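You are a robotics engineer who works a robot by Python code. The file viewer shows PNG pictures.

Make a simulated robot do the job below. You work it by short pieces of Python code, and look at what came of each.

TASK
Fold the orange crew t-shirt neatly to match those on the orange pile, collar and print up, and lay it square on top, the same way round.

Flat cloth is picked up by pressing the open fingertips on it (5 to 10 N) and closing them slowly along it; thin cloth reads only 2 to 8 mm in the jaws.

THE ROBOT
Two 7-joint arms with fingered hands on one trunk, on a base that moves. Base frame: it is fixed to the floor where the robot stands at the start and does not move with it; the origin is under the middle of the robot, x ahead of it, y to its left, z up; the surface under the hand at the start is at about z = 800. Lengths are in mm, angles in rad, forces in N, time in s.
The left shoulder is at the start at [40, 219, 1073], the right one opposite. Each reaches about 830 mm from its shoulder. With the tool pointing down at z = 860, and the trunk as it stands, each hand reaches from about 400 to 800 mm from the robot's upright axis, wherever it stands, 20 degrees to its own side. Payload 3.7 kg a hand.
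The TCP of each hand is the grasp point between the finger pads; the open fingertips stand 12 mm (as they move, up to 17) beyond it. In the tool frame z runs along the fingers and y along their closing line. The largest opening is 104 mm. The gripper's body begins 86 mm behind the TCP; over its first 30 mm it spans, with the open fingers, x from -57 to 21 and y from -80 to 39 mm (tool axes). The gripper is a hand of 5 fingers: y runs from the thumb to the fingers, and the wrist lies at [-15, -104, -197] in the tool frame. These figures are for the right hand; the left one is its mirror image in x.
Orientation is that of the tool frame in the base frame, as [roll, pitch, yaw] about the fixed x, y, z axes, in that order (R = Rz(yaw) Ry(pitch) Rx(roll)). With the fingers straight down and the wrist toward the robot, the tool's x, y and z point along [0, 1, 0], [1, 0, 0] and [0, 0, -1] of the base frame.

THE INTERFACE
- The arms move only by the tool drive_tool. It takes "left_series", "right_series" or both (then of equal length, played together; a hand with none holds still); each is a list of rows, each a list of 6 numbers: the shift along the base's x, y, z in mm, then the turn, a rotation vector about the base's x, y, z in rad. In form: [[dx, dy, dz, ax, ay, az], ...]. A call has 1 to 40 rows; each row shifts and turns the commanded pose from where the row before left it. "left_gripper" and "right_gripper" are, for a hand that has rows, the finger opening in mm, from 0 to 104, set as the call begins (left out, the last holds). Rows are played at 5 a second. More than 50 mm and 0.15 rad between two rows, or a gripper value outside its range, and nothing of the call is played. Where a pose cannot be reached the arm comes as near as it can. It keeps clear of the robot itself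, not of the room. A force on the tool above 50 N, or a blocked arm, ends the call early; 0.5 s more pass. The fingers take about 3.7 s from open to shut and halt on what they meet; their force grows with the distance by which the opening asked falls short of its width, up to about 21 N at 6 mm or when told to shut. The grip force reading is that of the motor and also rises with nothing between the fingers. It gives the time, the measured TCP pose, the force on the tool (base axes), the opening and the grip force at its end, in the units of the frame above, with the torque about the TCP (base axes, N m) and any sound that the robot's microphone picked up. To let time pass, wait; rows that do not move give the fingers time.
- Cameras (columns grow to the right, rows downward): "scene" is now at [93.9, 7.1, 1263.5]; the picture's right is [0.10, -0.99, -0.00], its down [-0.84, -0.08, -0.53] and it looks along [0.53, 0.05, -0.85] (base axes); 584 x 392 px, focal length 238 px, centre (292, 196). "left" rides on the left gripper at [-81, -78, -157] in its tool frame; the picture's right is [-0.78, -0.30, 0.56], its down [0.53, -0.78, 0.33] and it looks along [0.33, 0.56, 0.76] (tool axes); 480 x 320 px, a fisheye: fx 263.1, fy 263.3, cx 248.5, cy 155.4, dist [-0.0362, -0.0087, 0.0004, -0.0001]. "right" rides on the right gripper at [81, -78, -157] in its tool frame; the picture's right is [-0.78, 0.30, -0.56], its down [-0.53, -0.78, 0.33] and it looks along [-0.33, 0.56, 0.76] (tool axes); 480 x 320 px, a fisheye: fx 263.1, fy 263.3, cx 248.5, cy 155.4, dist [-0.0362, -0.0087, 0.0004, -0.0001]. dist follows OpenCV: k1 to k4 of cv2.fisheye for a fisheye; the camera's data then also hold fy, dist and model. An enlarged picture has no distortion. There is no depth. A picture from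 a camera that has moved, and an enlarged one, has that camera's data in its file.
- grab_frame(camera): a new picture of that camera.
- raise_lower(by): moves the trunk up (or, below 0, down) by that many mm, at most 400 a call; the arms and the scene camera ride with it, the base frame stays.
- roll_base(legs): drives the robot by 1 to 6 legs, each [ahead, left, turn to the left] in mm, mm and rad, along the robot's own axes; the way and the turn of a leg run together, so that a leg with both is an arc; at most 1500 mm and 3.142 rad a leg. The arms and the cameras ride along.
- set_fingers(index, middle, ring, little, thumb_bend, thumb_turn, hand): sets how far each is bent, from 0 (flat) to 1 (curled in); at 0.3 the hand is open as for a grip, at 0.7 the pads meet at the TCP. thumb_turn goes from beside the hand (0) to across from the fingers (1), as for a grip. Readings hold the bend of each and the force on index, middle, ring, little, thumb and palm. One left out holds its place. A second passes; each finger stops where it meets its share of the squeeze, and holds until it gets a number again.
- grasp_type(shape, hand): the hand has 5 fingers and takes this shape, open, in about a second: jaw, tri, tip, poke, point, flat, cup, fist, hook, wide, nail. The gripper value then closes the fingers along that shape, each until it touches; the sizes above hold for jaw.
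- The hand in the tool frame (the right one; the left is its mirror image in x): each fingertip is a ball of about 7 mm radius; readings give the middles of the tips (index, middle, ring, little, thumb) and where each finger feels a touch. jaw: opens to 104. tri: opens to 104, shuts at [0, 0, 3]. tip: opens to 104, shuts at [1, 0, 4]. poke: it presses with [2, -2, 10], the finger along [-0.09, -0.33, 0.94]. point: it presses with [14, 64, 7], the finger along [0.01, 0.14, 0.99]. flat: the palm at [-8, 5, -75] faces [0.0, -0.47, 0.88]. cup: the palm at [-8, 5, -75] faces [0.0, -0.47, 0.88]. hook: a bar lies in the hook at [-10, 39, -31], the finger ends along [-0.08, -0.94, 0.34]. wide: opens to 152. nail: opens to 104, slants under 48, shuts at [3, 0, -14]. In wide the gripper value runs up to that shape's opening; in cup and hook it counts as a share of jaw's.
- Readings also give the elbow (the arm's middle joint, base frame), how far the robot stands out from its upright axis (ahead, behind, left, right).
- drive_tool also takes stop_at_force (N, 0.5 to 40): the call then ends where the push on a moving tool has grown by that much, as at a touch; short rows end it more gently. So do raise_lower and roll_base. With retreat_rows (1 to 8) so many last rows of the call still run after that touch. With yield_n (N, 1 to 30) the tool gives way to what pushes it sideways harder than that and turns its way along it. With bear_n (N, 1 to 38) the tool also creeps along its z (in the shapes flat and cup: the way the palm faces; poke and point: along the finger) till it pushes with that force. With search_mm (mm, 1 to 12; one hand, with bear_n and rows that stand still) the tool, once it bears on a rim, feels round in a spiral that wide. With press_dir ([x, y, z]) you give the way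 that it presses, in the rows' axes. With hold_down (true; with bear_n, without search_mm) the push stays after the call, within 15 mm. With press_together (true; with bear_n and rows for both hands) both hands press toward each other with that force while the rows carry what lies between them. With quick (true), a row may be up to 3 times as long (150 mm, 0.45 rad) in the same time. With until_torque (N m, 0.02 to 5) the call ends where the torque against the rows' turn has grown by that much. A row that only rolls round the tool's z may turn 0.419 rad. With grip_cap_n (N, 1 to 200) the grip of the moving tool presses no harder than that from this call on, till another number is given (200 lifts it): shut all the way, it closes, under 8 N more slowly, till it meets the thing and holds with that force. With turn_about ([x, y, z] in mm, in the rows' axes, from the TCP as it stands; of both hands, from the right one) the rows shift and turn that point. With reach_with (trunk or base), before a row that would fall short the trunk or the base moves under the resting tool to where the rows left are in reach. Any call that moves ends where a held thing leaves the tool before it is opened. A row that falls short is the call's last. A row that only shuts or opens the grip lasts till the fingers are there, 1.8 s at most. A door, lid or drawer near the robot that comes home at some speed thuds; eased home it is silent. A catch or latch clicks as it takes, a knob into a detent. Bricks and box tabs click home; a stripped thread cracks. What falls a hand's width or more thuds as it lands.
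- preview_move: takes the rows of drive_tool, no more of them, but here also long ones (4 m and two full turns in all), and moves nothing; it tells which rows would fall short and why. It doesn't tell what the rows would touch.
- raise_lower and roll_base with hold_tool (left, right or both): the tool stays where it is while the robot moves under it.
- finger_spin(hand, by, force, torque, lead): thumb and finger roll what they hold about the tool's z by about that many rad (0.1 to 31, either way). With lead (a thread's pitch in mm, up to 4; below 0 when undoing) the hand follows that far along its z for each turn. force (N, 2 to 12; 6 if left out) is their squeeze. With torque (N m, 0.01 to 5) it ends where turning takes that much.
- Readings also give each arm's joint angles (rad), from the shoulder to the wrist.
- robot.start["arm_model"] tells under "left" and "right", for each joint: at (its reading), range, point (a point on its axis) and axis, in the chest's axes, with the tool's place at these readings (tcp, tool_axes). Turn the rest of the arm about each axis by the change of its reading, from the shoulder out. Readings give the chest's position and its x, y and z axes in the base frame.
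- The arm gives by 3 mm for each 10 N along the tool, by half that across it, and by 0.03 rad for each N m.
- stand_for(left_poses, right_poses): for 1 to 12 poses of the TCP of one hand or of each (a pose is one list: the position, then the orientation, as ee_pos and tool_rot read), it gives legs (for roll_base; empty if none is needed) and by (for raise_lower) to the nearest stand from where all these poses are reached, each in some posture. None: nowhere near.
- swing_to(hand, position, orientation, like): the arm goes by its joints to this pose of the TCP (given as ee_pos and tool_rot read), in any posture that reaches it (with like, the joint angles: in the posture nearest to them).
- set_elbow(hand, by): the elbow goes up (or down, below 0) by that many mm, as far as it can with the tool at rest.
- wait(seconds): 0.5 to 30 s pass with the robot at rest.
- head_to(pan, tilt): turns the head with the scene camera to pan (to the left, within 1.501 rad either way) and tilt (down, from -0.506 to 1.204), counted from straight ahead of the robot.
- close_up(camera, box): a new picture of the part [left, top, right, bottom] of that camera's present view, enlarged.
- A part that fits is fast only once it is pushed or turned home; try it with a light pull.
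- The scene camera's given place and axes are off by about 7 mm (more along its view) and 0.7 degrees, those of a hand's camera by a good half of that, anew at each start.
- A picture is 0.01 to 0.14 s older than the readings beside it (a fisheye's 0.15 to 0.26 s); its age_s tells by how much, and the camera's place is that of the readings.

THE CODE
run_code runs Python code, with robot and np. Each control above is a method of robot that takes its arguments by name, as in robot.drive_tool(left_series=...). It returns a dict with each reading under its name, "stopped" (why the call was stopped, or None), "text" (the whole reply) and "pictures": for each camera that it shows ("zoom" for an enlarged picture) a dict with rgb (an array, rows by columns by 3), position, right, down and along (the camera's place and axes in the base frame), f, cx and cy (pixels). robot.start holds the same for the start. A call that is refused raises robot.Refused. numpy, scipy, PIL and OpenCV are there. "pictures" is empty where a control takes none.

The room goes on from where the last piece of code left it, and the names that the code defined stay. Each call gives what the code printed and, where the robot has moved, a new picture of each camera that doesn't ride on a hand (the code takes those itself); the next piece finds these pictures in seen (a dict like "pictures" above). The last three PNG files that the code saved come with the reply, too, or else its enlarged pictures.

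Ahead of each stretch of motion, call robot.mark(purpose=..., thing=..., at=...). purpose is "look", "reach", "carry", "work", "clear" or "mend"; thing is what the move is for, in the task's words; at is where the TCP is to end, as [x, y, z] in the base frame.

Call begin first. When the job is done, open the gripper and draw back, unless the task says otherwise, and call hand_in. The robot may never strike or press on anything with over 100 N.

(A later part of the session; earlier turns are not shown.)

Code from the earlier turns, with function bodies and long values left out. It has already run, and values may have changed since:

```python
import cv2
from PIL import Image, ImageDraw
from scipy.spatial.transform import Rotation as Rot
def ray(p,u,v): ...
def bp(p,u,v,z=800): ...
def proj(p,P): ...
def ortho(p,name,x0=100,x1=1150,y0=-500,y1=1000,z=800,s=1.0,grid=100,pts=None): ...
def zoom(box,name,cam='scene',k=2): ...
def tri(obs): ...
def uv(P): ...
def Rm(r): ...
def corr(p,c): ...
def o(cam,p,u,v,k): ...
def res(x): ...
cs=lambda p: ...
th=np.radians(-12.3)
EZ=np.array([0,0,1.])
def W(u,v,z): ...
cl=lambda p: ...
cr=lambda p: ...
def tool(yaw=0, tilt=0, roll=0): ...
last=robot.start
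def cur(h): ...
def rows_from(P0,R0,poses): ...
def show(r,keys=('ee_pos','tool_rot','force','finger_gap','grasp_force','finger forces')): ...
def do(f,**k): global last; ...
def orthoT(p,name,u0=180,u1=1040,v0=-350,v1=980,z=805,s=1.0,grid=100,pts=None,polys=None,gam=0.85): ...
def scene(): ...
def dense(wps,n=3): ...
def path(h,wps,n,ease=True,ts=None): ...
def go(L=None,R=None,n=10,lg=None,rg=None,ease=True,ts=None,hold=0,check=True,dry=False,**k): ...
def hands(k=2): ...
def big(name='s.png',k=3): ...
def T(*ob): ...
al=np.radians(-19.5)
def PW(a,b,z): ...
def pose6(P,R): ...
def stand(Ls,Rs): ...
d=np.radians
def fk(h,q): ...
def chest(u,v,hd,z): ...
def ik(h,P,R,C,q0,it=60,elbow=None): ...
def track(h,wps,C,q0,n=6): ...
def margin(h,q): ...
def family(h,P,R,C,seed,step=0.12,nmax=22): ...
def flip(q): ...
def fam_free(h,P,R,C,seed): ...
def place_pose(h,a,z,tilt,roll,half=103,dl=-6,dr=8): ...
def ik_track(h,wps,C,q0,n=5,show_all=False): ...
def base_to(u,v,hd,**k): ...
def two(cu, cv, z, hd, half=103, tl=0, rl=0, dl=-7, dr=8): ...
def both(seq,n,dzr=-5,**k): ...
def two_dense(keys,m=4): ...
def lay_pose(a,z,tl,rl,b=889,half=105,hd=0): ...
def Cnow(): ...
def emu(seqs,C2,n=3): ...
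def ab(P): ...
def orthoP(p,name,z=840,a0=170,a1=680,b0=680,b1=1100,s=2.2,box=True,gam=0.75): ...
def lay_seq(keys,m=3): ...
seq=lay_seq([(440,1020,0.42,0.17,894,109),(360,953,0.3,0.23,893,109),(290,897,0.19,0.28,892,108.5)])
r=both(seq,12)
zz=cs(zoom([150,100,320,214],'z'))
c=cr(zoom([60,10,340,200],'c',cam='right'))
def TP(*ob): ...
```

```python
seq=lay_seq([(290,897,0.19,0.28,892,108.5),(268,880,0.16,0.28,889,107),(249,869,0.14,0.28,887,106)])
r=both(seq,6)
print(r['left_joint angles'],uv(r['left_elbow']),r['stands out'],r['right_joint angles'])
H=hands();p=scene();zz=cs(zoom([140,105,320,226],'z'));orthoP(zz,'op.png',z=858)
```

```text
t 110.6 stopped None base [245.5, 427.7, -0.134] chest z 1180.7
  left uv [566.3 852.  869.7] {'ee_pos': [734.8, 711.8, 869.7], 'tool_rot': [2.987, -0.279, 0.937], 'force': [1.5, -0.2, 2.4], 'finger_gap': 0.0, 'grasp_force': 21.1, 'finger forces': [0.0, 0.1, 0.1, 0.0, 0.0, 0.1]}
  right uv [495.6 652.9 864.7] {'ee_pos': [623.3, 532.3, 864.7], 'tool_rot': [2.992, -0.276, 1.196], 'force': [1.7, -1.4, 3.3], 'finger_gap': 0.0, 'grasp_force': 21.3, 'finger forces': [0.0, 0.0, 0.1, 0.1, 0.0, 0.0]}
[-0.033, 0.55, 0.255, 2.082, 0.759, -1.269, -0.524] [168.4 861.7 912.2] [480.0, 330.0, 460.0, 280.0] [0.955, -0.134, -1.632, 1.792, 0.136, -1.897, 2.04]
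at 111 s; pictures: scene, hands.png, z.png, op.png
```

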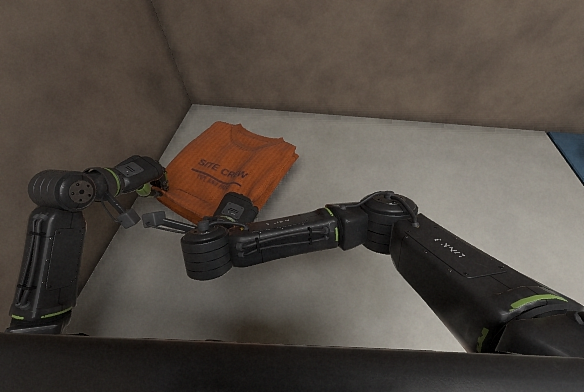

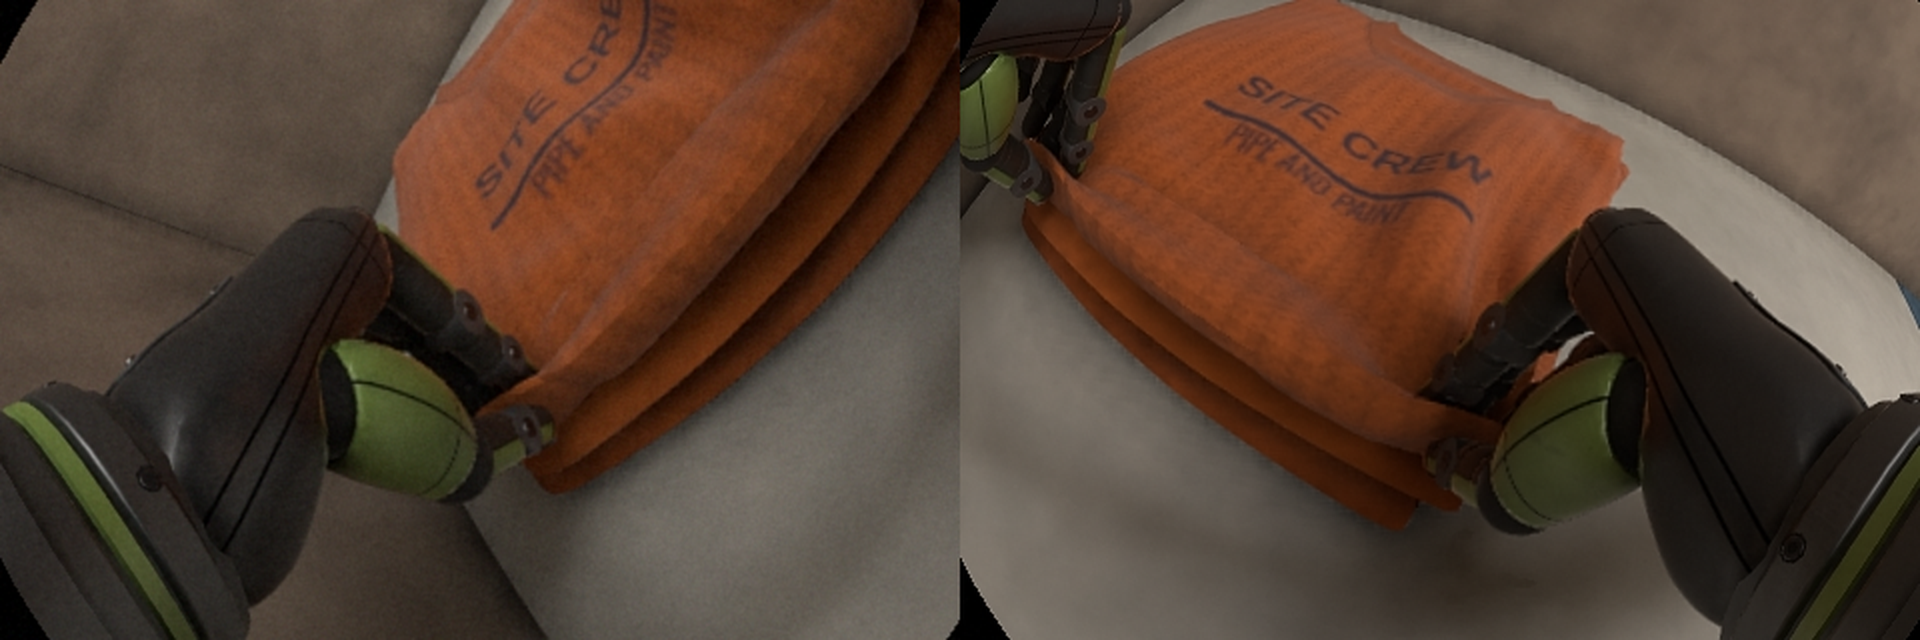

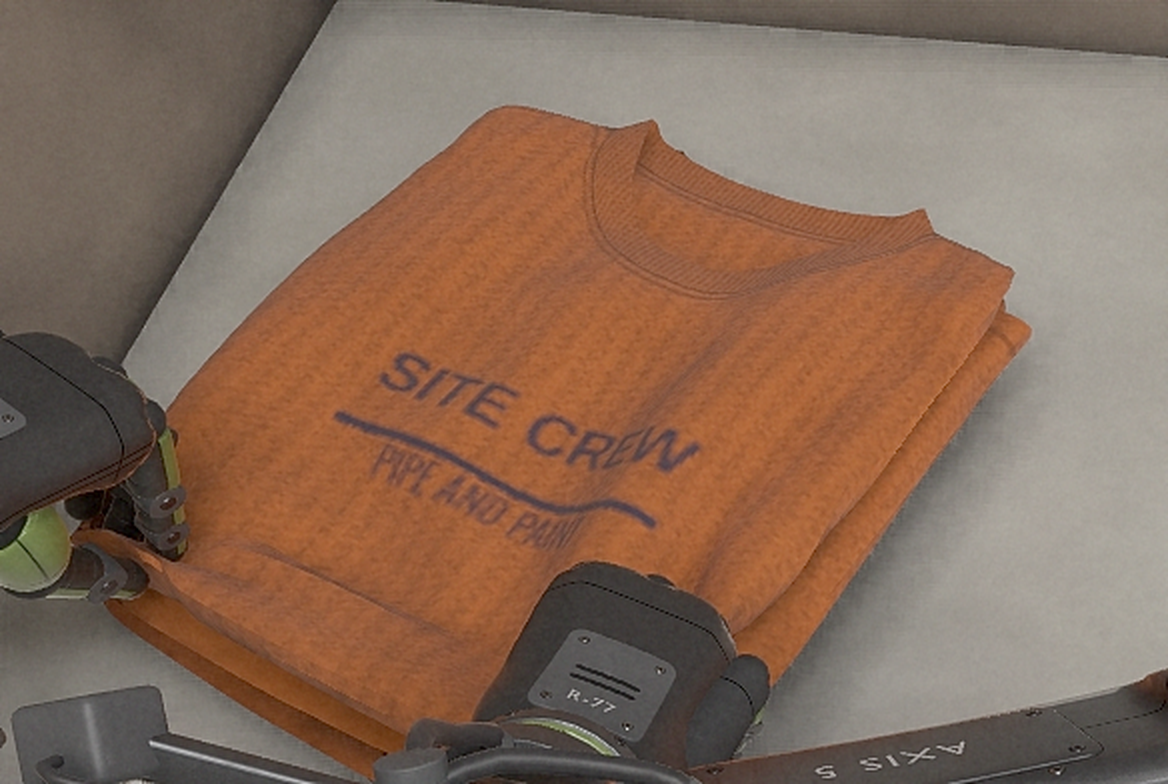

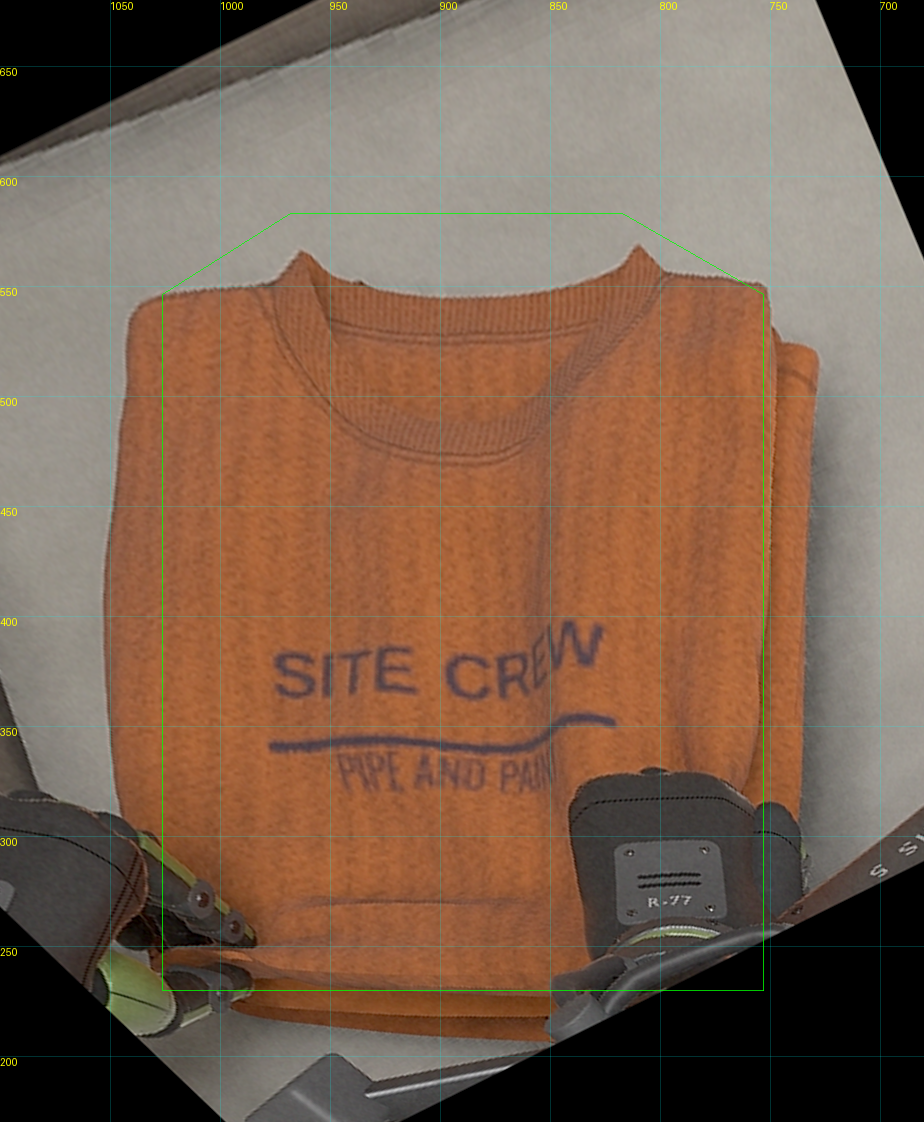

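```python
robot.mark(purpose='clear',thing='orange crew t-shirt',at=[float(a) for a in PW(270,990,980)])
up=[[0.,0.,1.2,0.,0.,0.]]*5
r=do('drive_tool',left_series=up,right_series=up,left_gripper=28,right_gripper=28)
l1,r1=lay_pose(243,905,0.14,0.28,885,108);l2=lay_pose(275,985,0.12,0.28,880,108)[0];r2=(PW(275,690,985),tool(th+al+d(20),0.1,0.1))
r=go(L=[l1,l2],R=[r1,r2],n=8,lg=40,rg=40,ts=[0.35,1])
print(uv(r['left_elbow']),r['stands out'])
H=hands();p=scene();zz=cs(zoom([140,105,340,250],'z'));orthoP(zz,'op.png',z=858)
```

```text
t 112.0 stopped None base [245.4, 427.7, -0.134] chest z 1180.6
  left uv [566.2 852.9 874.9] {'ee_pos': [734.9, 712.7, 874.9], 'tool_rot': [2.989, -0.279, 0.936], 'force': [0.1, 0.2, -0.3], 'finger_gap': 28.3, 'grasp_force': 0.1, 'finger forces': [0.0, 0.1, 0.0, 0.0, 0.0, 0.1]}
  right uv [494.5 653.5 870. ] {'ee_pos': [622.4, 533.1, 870.0], 'tool_rot': [2.996, -0.278, 1.197], 'force': [-0.3, -0.4, 0.6], 'finger_gap': 28.7, 'grasp_force': 0.1, 'finger forces': [0.0, 0.0, 0.0, 0.0, 0.1, 0.0]}
t 114.2 stopped None base [245.4, 427.7, -0.134] chest z 1180.7
  left uv [588.3 840.  984.7] {'ee_pos': [753.7, 695.4, 984.7], 'tool_rot': [3.023, -0.281, 0.922], 'force': [0.1, 0.0, 0.0], 'finger_gap': 40.6, 'grasp_force': 0.0, 'finger forces': [0.0, 0.0, 0.0, 0.0, 0.1, 0.1]}
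  right uv [490.  558.6 985.2] {'ee_pos': [597.8, 441.4, 985.2], 'tool_rot': [3.043, -0.102, 1.377], 'force': [0.1, -0.2, 0.6], 'finger_gap': 39.9, 'grasp_force': 0.0, 'finger forces': [0.1, 0.0, 0.0, 0.0, 0.1, 0.1]}
[253.5 902.8 958. ] [520.0, 330.0, 500.0, 290.0]
at 114 s; pictures: scene, hands.png, z.png, op.png
```

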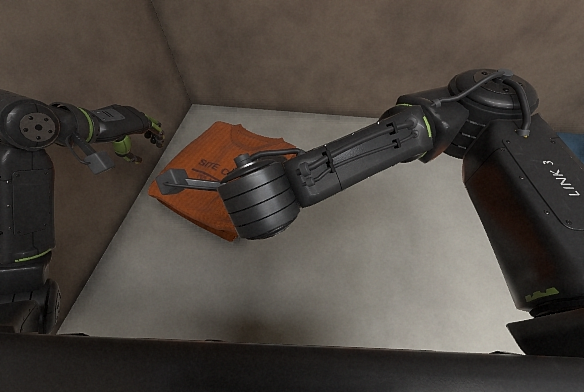

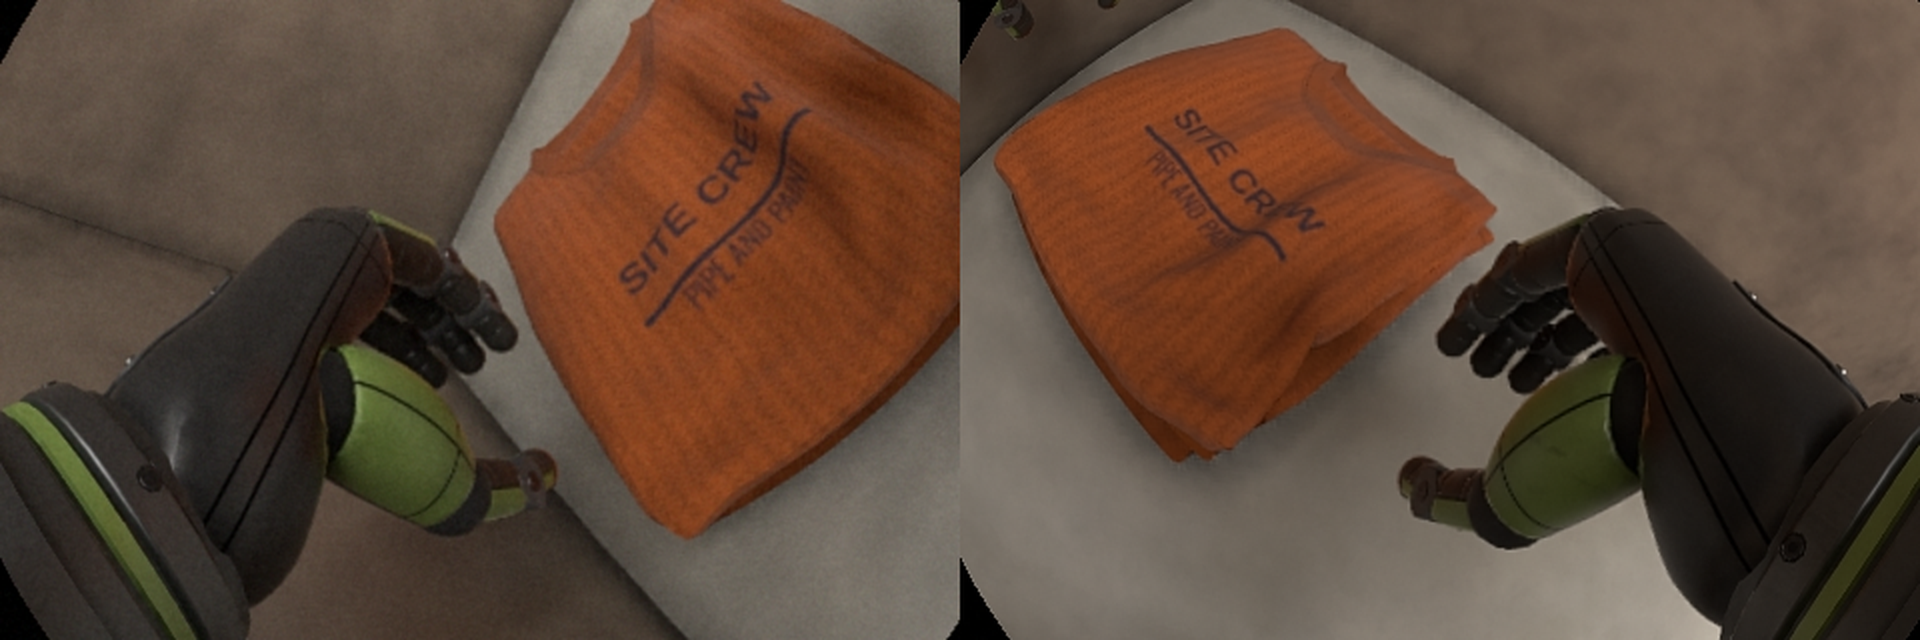

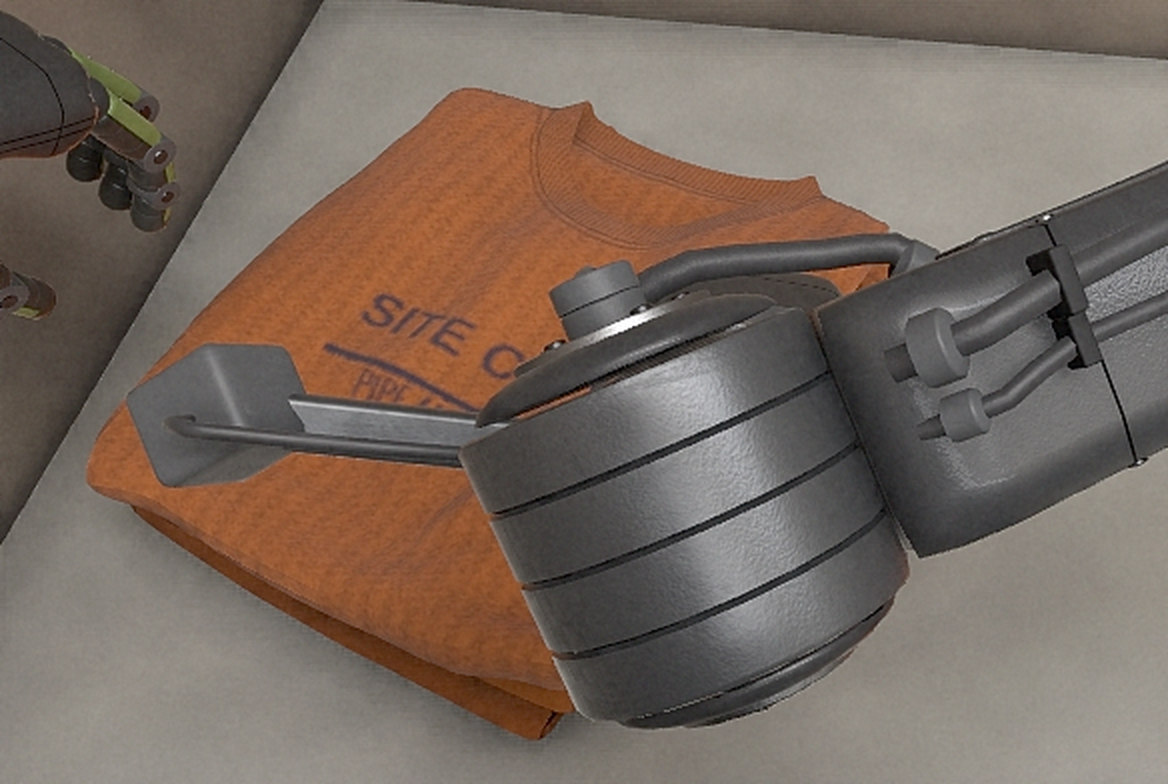

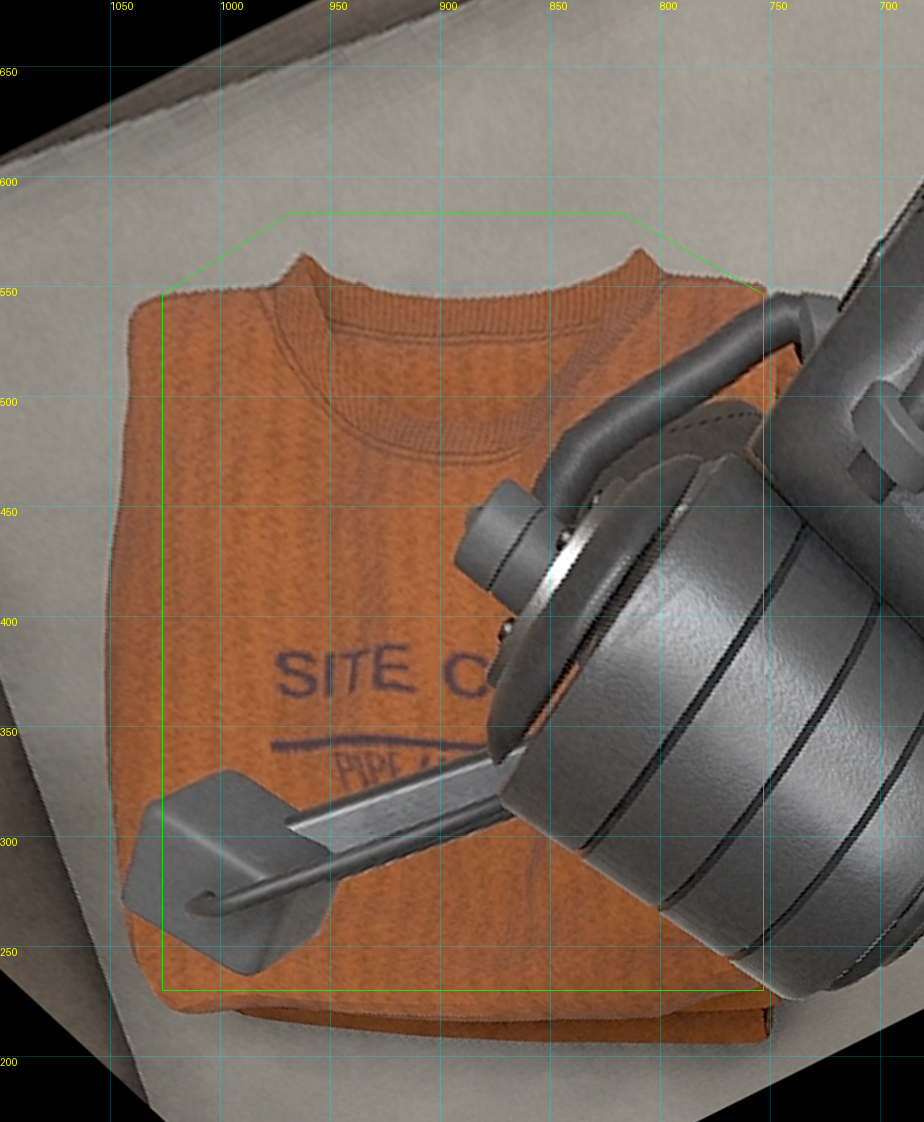

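```python
print(last['text'])
orthoP(H['left'],'opl.png',z=858);orthoP(H['right'],'opr.png',z=855)
print(ab(H['left']['position']),ab(H['right']['position']),ab(p['position']))
C_=Cnow();p_,R_,pp,ax=fk('left',last['left_joint angles']);print('elbow axis',uv(C_[1]@ax[3]*100),[uv(C_[0]+C_[1]@x) for x in pp])
```

```text
time_s: 114.2
left_ee_pos: [753.7, 695.4, 984.7]
left_tool_rot: [3.023, -0.281, 0.922]
left_force: [0.1, 0.0, 0.0]
left_wrist_torque: [0.02, 0.01, 0.02]
left_finger_gap: 40.6
left_grasp_force: 0.0
left_shape: jaw
left_bend: [0.55, 0.55, 0.55, 0.54, 0.54, 1.0]
left_finger forces: [0.0, 0.0, 0.0, 0.0, 0.1, 0.1]
left_fingertips: [[-6.1, 26.8, 4.0], [11.1, 26.8, 3.2], [28.7, 28.3, 0.8], [43.5, 29.9, -11.9], [-0.2, -27.9, 3.0]]
left_joint angles: [0.337, 0.691, 0.145, 2.128, 0.845, -1.597, -0.304]
left_elbow: [440.0, 828.1, 958.0]
right_ee_pos: [597.8, 441.4, 985.2]
right_tool_rot: [3.043, -0.102, 1.377]
right_force: [0.1, -0.2, 0.6]
right_wrist_torque: [0.03, 0.07, 0.04]
right_finger_gap: 39.9
right_grasp_force: 0.0
right_shape: jaw
right_bend: [0.54, 0.54, 0.55, 0.55, 0.54, 1.0]
right_finger forces: [0.1, 0.0, 0.0, 0.0, 0.1, 0.1]
right_fingertips: [[5.9, 26.7, 3.4], [-11.0, 26.7, 4.6], [-28.6, 27.3, 0.1], [-43.4, 29.4, -11.9], [-1.1, -28.5, 3.4]]
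right_joint angles: [1.545, 0.086, -1.597, 2.204, 0.848, -1.895, 2.103]
right_elbow: [569.0, 155.0, 1170.9]
left joints allow a turn about the tool's z of: [3.316, -2.443]
right joints allow a turn about the tool's z of: [0.873, -4.887]
trunk travel left (down, up): [-416.0, 55.0]
robot x, y, heading: [245.4, 427.7, -0.134]
stands out: [520.0, 330.0, 500.0, 290.0]
chest position: [246.2, 428.3, 1180.7]
chest axes: [[0.9907, -0.1362, -0.0007], [0.1362, 0.9907, -0.0008], [0.0008, 0.0007, 1.0]]
head pan, tilt: [0.049, 0.97]
[ 165.2  882.8 1103. ] [ 169.5  720.4 1141.9] [  71.9  528.5 1366.9]
elbow axis [ 40.3 -73.4 -54.7] [array([ 176.5,  624.3, 1179.8]), array([ 171.2,  692.6, 1179.7]), array([ 190.6,  754.9, 1110.5]), array([253.9, 903.9, 957.1]), array([ 327.6,  898.9, 1018.1]), array([ 456.8,  860.7, 1164.7]), array([ 496. ,  854.6, 1126.6])]
at 114 s; pictures: opl.png, opr.png
```

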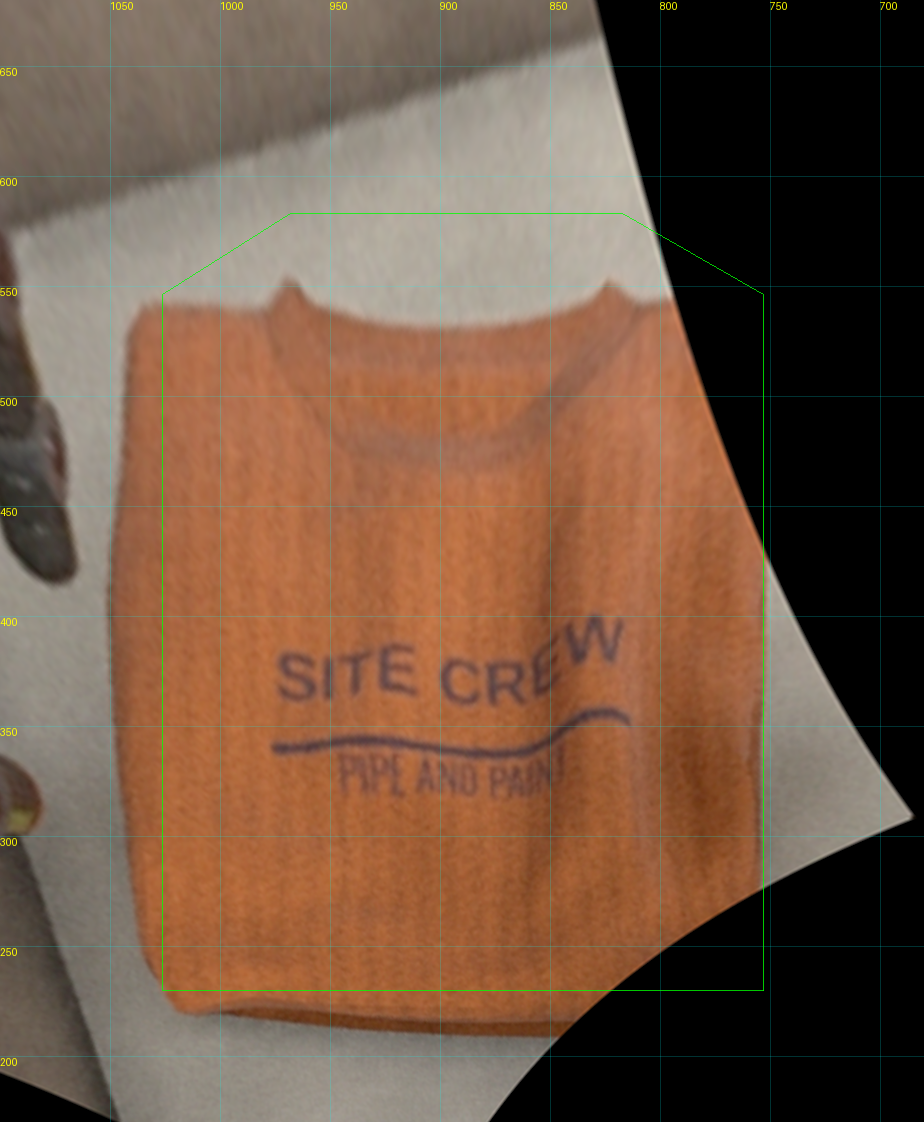

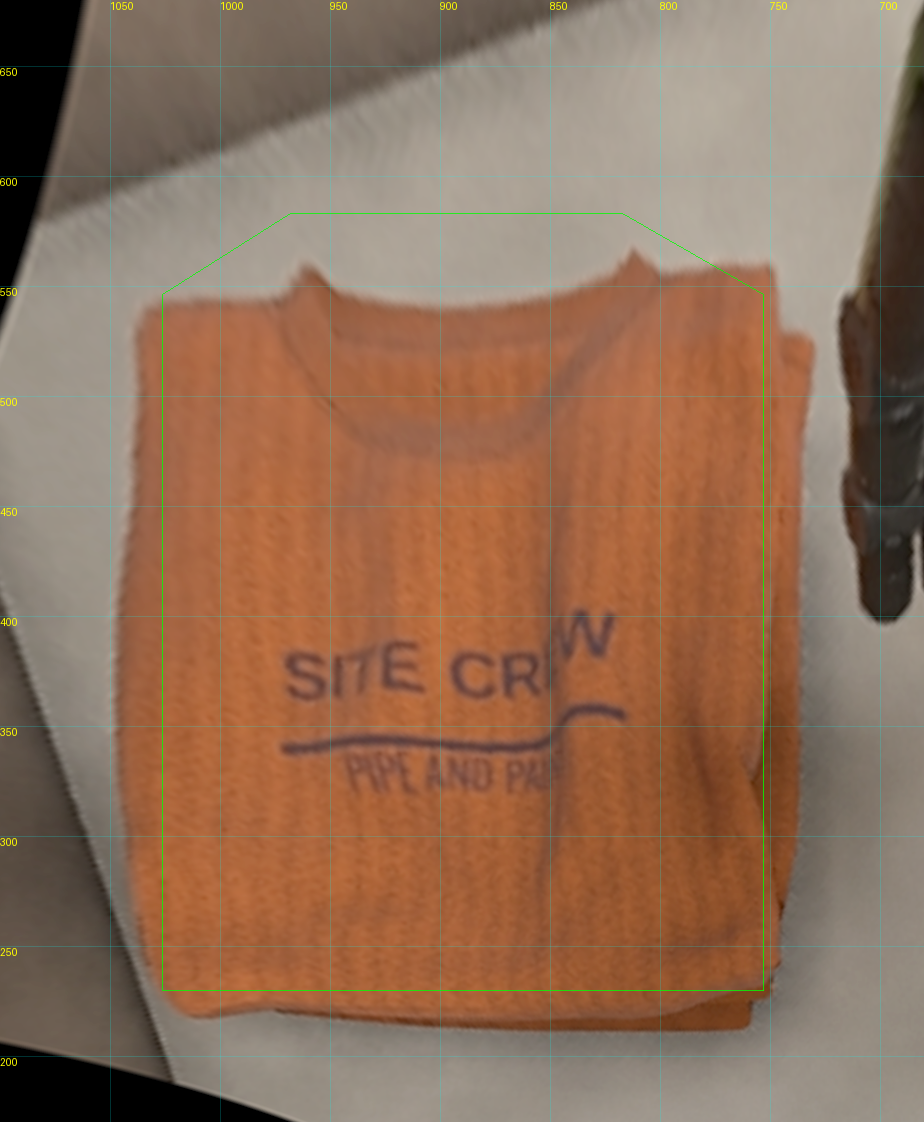

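```python
robot.mark(purpose='clear',thing='orange crew t-shirt',at=[float(a) for a in cur('left')[0]])
r=do('set_elbow',hand='left',by=-35);print(uv(r['left_elbow']),r['stands out'],r['left_joint angles'])
EA=PW(1,0,0);EB=PW(0,1,0)
def chop(pitch,yaw=0,lean=0):
    n_t=np.array([0,-0.47,0.88]);n_t/=np.linalg.norm(n_t);x_t=np.array([1.,0,0]);f_t=np.cross(n_t,x_t)
    M=np.stack([EA,EB,EZ],1)@Rot.from_euler('z',yaw).as_matrix()@Rot.from_euler('y',pitch).as_matrix()@Rot.from_euler('x',lean).as_matrix()
    return M@np.stack([f_t,n_t,x_t],1).T
for pitch in(0.15,0.3,0.5):
    Rc=chop(pitch);P_=PW(400,735,880)-Rc@np.array([-8,5,-75.])
    print(pitch,ab(P_),'wrist',ab(P_+Rc@np.array([-15,-104,-197.])))
    ik_track('right',[cur('right'),(P_-60*EB+40*EZ,Rc),(P_,Rc)],Cnow(),last['right_joint angles'],n=10)
c=cr(zoom([90,90,290,240],'c',cam='right'))
```

```text
t 115.1 stopped None base [245.4, 427.7, -0.134] chest z 1180.3
  left uv [589.3 839.  984.3] {'ee_pos': [754.5, 694.2, 984.3], 'tool_rot': [3.022, -0.277, 0.92], 'force': [0.1, 0.1, -0.2], 'finger_gap': 40.6, 'grasp_force': 0.0, 'finger forces': [0.1, 0.1, 0.1, 0.0, 0.0, 0.1]}
  right uv [490.2 558.7 984.7] {'ee_pos': [598.0, 441.4, 984.7], 'tool_rot': [3.047, -0.101, 1.376], 'force': [-0.1, -0.2, 0.3], 'finger_gap': 39.9, 'grasp_force': 0.1, 'finger forces': [0.1, 0.0, 0.0, 0.0, 0.0, 0.1]}
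[291.8 836.2 923.2] [530.0, 330.0, 420.0, 290.0] [0.407, 0.421, 0.286, 2.124, 0.679, -1.799, -0.52]
0.15 [431.7 803.5 883.3] wrist [247.1 678.7 896. ]
     right [490. 559. 985.] e=0 m=0.11 [ 1.54  0.08 -1.59  2.2   0.85 -1.9   2.1 ] el [ 523.  273. 1171.] wr [ 368.  522. 1169.]
     right [655. 557. 923.] e=0 m=0.04 [ 0.46  0.2  -1.18  1.77 -0.86 -1.25  2.97] el [354. 222. 901.] wr [439. 501. 936.]
     right [675. 613. 883.] e=0 m=0.03 [ 0.3  -0.09 -0.95  1.44 -1.13 -0.97  2.97] el [307. 307. 883.] wr [459. 558. 896.]
0.3 [431.9 803.4 878.5] wrist [251.1 678.8 918.7]
     right [490. 559. 985.] e=0 m=0.11 [ 1.54  0.08 -1.59  2.2   0.85 -1.9   2.1 ] el [ 523.  273. 1171.] wr [ 368.  522. 1169.]
     right [655. 557. 918.] e=0 m=0.04 [ 0.52  0.21 -1.2   1.82 -0.65 -1.33  2.97] el [372. 219. 911.] wr [443. 500. 959.]
     right [675. 613. 878.] e=0 m=0.03 [ 0.43 -0.02 -1.08  1.5  -0.82 -1.13  2.97] el [344. 289. 895.] wr [463. 556. 919.]
0.5 [431.  803.6 872.2] wrist [261.9 678.7 947.5]
     right [490. 559. 985.] e=0 m=0.11 [ 1.54  0.08 -1.59  2.2   0.85 -1.9   2.1 ] el [ 523.  273. 1171.] wr [ 368.  522. 1169.]
     right [654. 557. 912.] e=0 m=0.07 [ 0.56  0.21 -1.15  1.87 -0.41 -1.4   2.94] el [381. 220. 917.] wr [453. 496. 988.]
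     right [674. 614. 872.] e=0 m=0.03 [ 0.53  0.02 -1.13  1.56 -0.52 -1.25  2.97] el [371. 280. 909.] wr [473. 552. 948.]
at 115 s; pictures: scene, c.png
```

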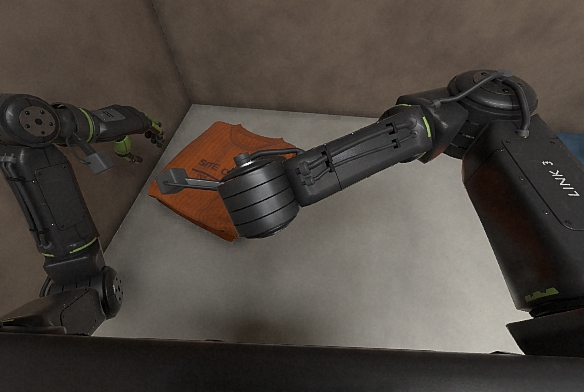

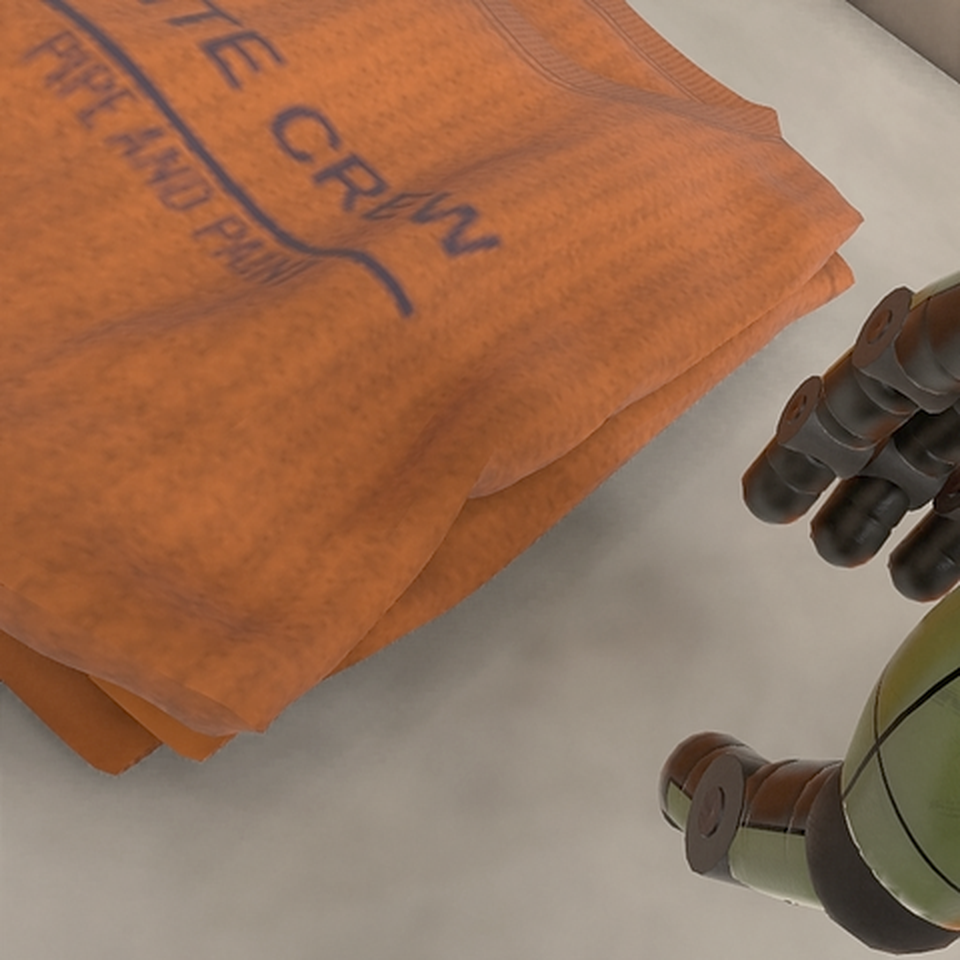

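```python
robot.mark(purpose='reach',thing='orange crew t-shirt: lower edge on the right',at=[float(a) for a in PW(470,610,830)])
r=do('grasp_type',shape='flat',hand='right');FT=np.array(r['right_fingertips']);print(FT)
def tuck_pose(a,b,z,tl=0.1,yaw=0):
    R=tool(th+al+d(90)+yaw,tl);return PW(a,b,z)-R@FT[:3].mean(0),R
for tl in(0.0,0.1,0.2):
    P_,R_=tuck_pose(475,705,845,tl);print(tl,'tcp',ab(P_),[ab(P_+R_@f) for f in FT],'wrist',ab(P_+R_@np.array([-15,-104,-197.])))
ik_track('right',[cur('right'),tuck_pose(475,690,900),tuck_pose(475,755,845),tuck_pose(370,755,845)],Cnow(),last['right_joint angles'],n=10);
```

```text
t 116.0 stopped None base [245.4, 427.7, -0.134] chest z 1180.4
  left uv [589.2 839.4 984.7] {'ee_pos': [754.5, 694.6, 984.7], 'tool_rot': [3.022, -0.279, 0.92], 'force': [0.0, 0.2, -0.2], 'finger_gap': 40.6, 'grasp_force': 0.1, 'finger forces': [0.0, 0.0, 0.1, 0.1, 0.0, 0.0]}
  right uv [490.2 559.  985.1] {'ee_pos': [598.0, 441.7, 985.1], 'tool_rot': [3.045, -0.102, 1.376], 'force': [-0.1, -0.6, 0.6], 'finger_gap': 95.9, 'grasp_force': 0.0, 'finger forces': [0.0, 0.0, 0.0, 0.1, 0.1, 0.1]}
[[ 12.1  94.5 -22.5]
 [ -9.7 103.5 -16.5]
 [-31.7  93.9 -21. ]
 [-53.3  70.6 -31.5]
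 [ 43.9  54.5 -45.7]]
0.0 tcp [465.2 607.7 825. ] [array([453.1, 702.2, 847.5]), array([474.9, 711.2, 841.5]), array([496.9, 701.6, 846. ]), array([518.5, 678.3, 856.5]), array([421.3, 662.2, 870.7])] wrist [ 480.2  503.7 1022. ]
0.1 tcp [465.2 610.2 815.4] [array([453.2, 701.9, 847.2]), array([474.9, 711.5, 842.1]), array([496.9, 701.5, 845.7]), array([518.6, 677.2, 853.8]), array([421.3, 659.9, 866.3])] wrist [ 480.3  487.1 1001. ]
0.2 tcp [465.3 613.6 806.1] [array([453.2, 701.7, 846.9]), array([474.9, 711.8, 842.8]), array([496.9, 701.5, 845.3]), array([518.5, 676.6, 851. ]), array([421.3, 658. , 861.7])] wrist [480.2 472.5 978.5]
     right [490. 559. 985.] e=0 m=0.11 [ 1.54  0.08 -1.59  2.2   0.85 -1.9   2.1 ] el [ 523.  273. 1171.] wr [ 368.  523. 1169.]
     right [637. 406. 870.] e=0 m=0.45 [ 1.67  0.76 -2.12  1.74  1.91 -0.37 -0.46] el [ 463.   70. 1193.] wr [ 610.  284. 1056.]
     right [659. 467. 815.] e=0 m=0.46 [ 1.52  0.52 -2.1   1.52  1.91 -0.29 -0.44] el [ 499.  135. 1157.] wr [ 632.  346. 1001.]
     right [560. 502. 815.] e=1 m=0.03 [ 1.8   0.28 -2.53  1.87  2.81  0.23 -1.01] el [ 514.  202. 1233.] wr [ 534.  379. 1000.]
at 116 s; pictures: scene
```

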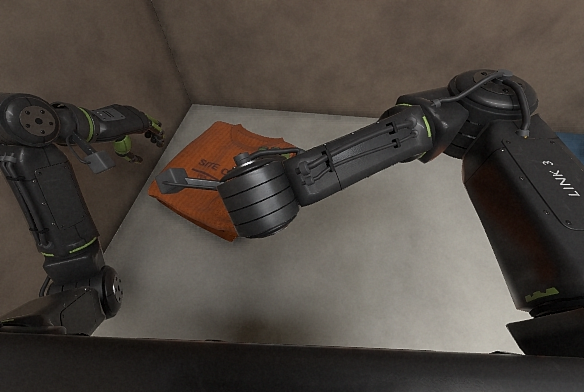

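```python
P1,R1=tuck_pose(470,680,915,0.0,-0.35);P2,R2_=tuck_pose(470,700,844,0.0)
r=go(R=[(P1,R1),(P2,R2_)],n=16,ts=[0.72,1])
print(r['right_joint angles'],uv(r['right_elbow']))
H=hands();p=scene();zz=cs(zoom([140,105,340,250],'z'));orthoP(zz,'op.png',z=855)
```

```text
t 119.7 stopped None base [245.4, 427.7, -0.134] chest z 1179.2
  left uv [589.4 838.8 984.8] {'ee_pos': [754.6, 694.0, 984.8], 'tool_rot': [3.024, -0.279, 0.92], 'force': [0.0, 0.1, -0.3], 'finger_gap': 40.6, 'grasp_force': 0.1, 'finger forces': [0.1, 0.1, 0.0, 0.1, 0.0, 0.0]}
  right uv [635.5 414.4 823.2] {'ee_pos': [709.2, 269.5, 823.2], 'tool_rot': [3.136, 0.002, 2.588], 'force': [0.1, -0.5, 0.1], 'finger_gap': 0.0, 'grasp_force': 0.0, 'finger forces': [0.1, 0.0, 0.0, 0.0, 0.1, 0.1]}
[1.461, 0.7, -1.941, 1.662, 1.618, -0.503, -0.279] [ 471.9   84.5 1143.1]
at 120 s; pictures: scene, hands.png, z.png, op.png
```

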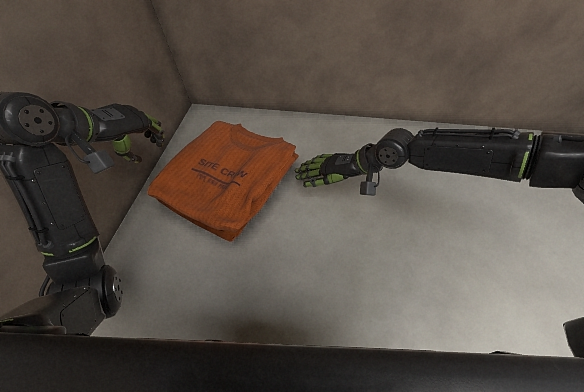

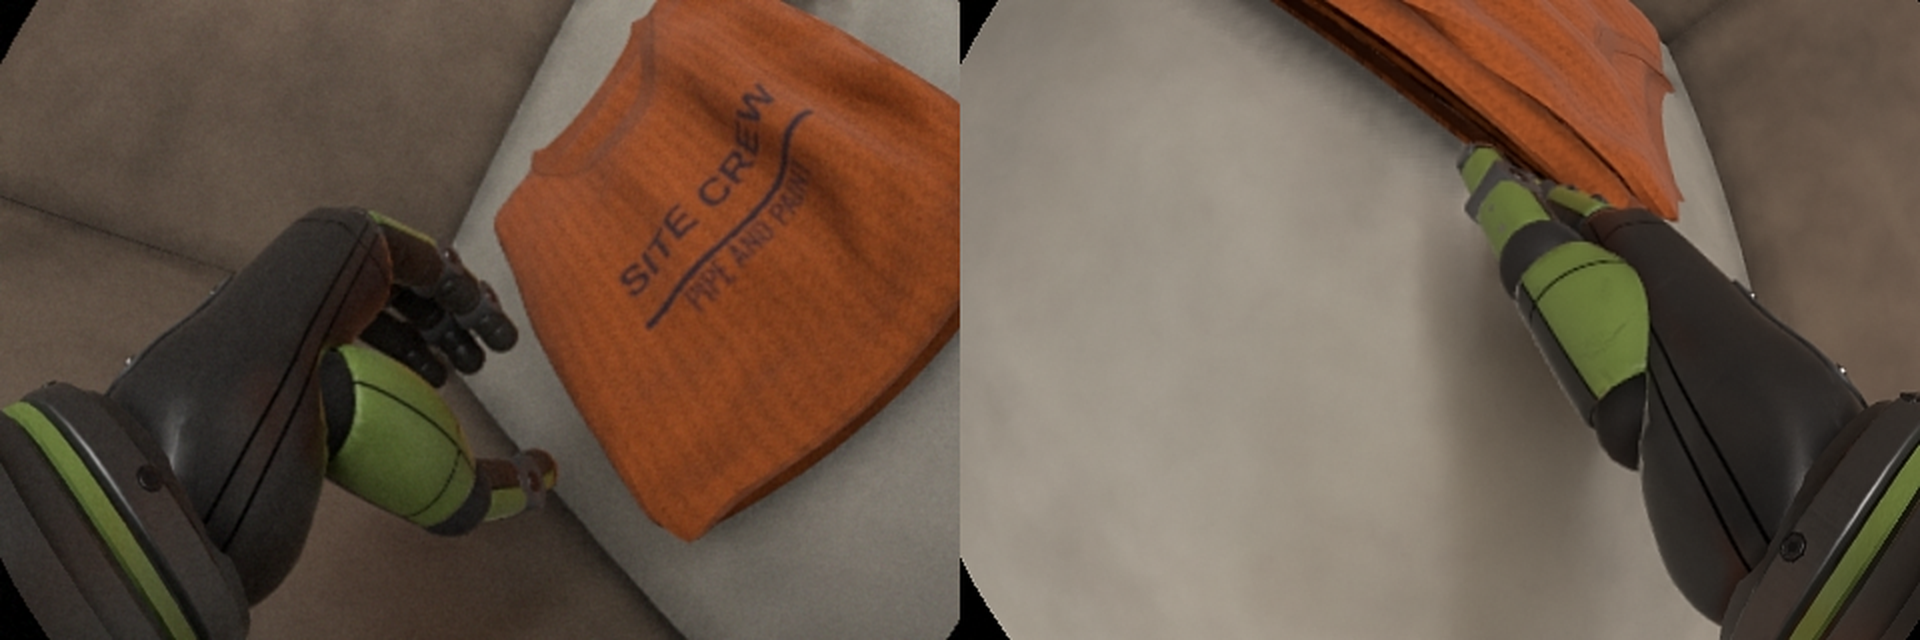

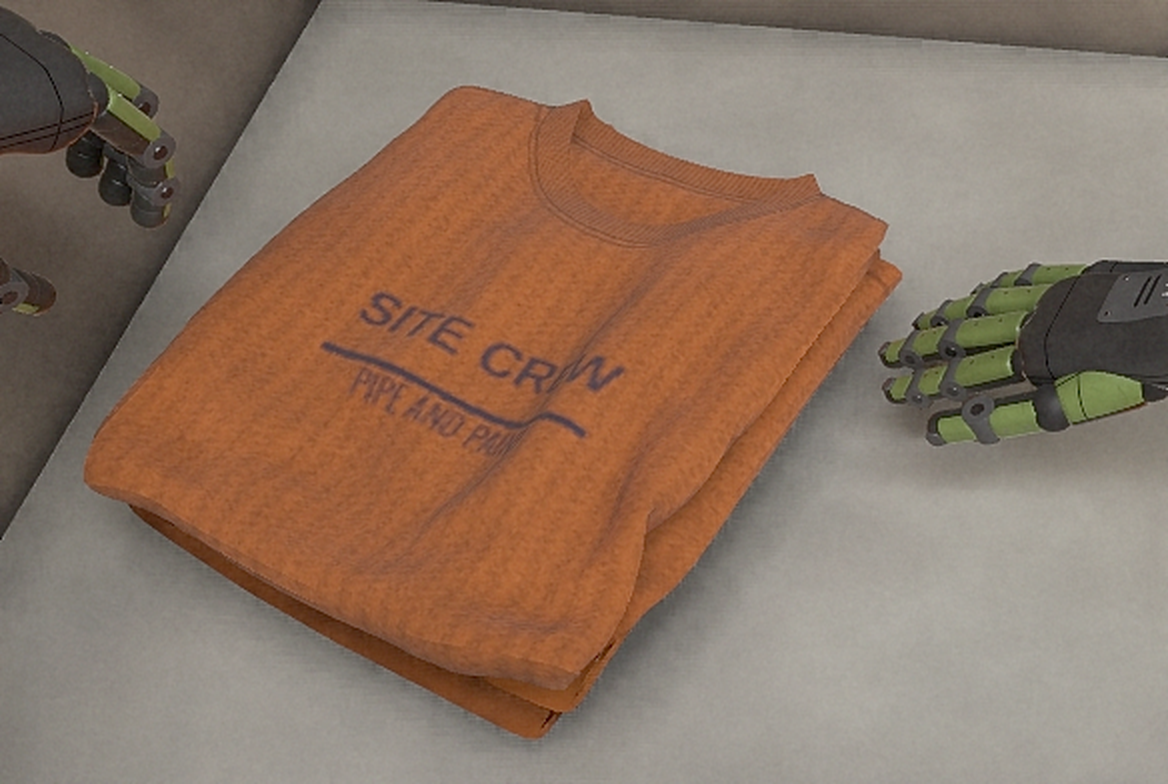

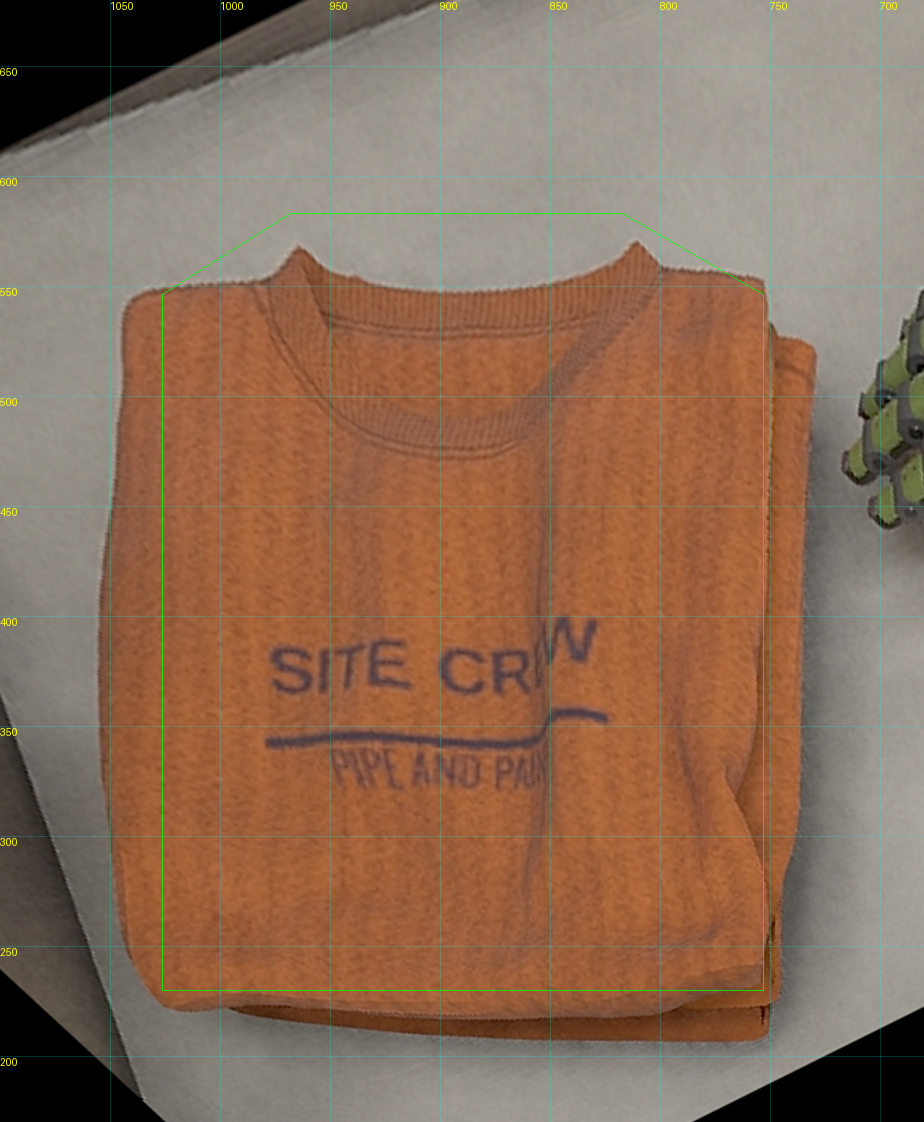

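```python
c=cr(zoom([170,0,380,130],'c',cam='right'))
# side view: the plane b=738
def orthoS(p,name,b=738,a0=250,a1=600,z0=790,z1=900,s=4):
    As=np.arange(a0,a1,1/s);Zs=np.arange(z1,z0,-1/s);ZZ,AA=np.meshgrid(Zs,As,indexing='ij')
    P=AA[...,None]*EA+b*EB+ZZ[...,None]*EZ;m=(proj(p,P)-0.5).astype(np.float32);im=cv2.remap(p['rgb'],m[...,0],m[...,1],cv2.INTER_CUBIC)
    I=Image.fromarray(np.clip(255*(im/255.)**0.7*1.1,0,255).astype(np.uint8));dr=ImageDraw.Draw(I,'RGBA')
    for z in range(z0+10,z1,10): dr.line([(0,(z1-z)*s),(I.width,(z1-z)*s)],fill=(0,255,255,50));dr.text((2,(z1-z)*s-5),str(z),fill=(255,255,0))
    for a in range(a0,a1,50): dr.line([((a-a0)*s,0),((a-a0)*s,I.height)],fill=(0,255,255,50));dr.text(((a-a0)*s+2,2),str(a),fill=(255,255,0))
    I.save(name)
orthoS(c,'side.png');print(ab(c['position']))
```

```text
[379.5 528.7 979.6]
at 120 s; pictures: c.png, side.png
```

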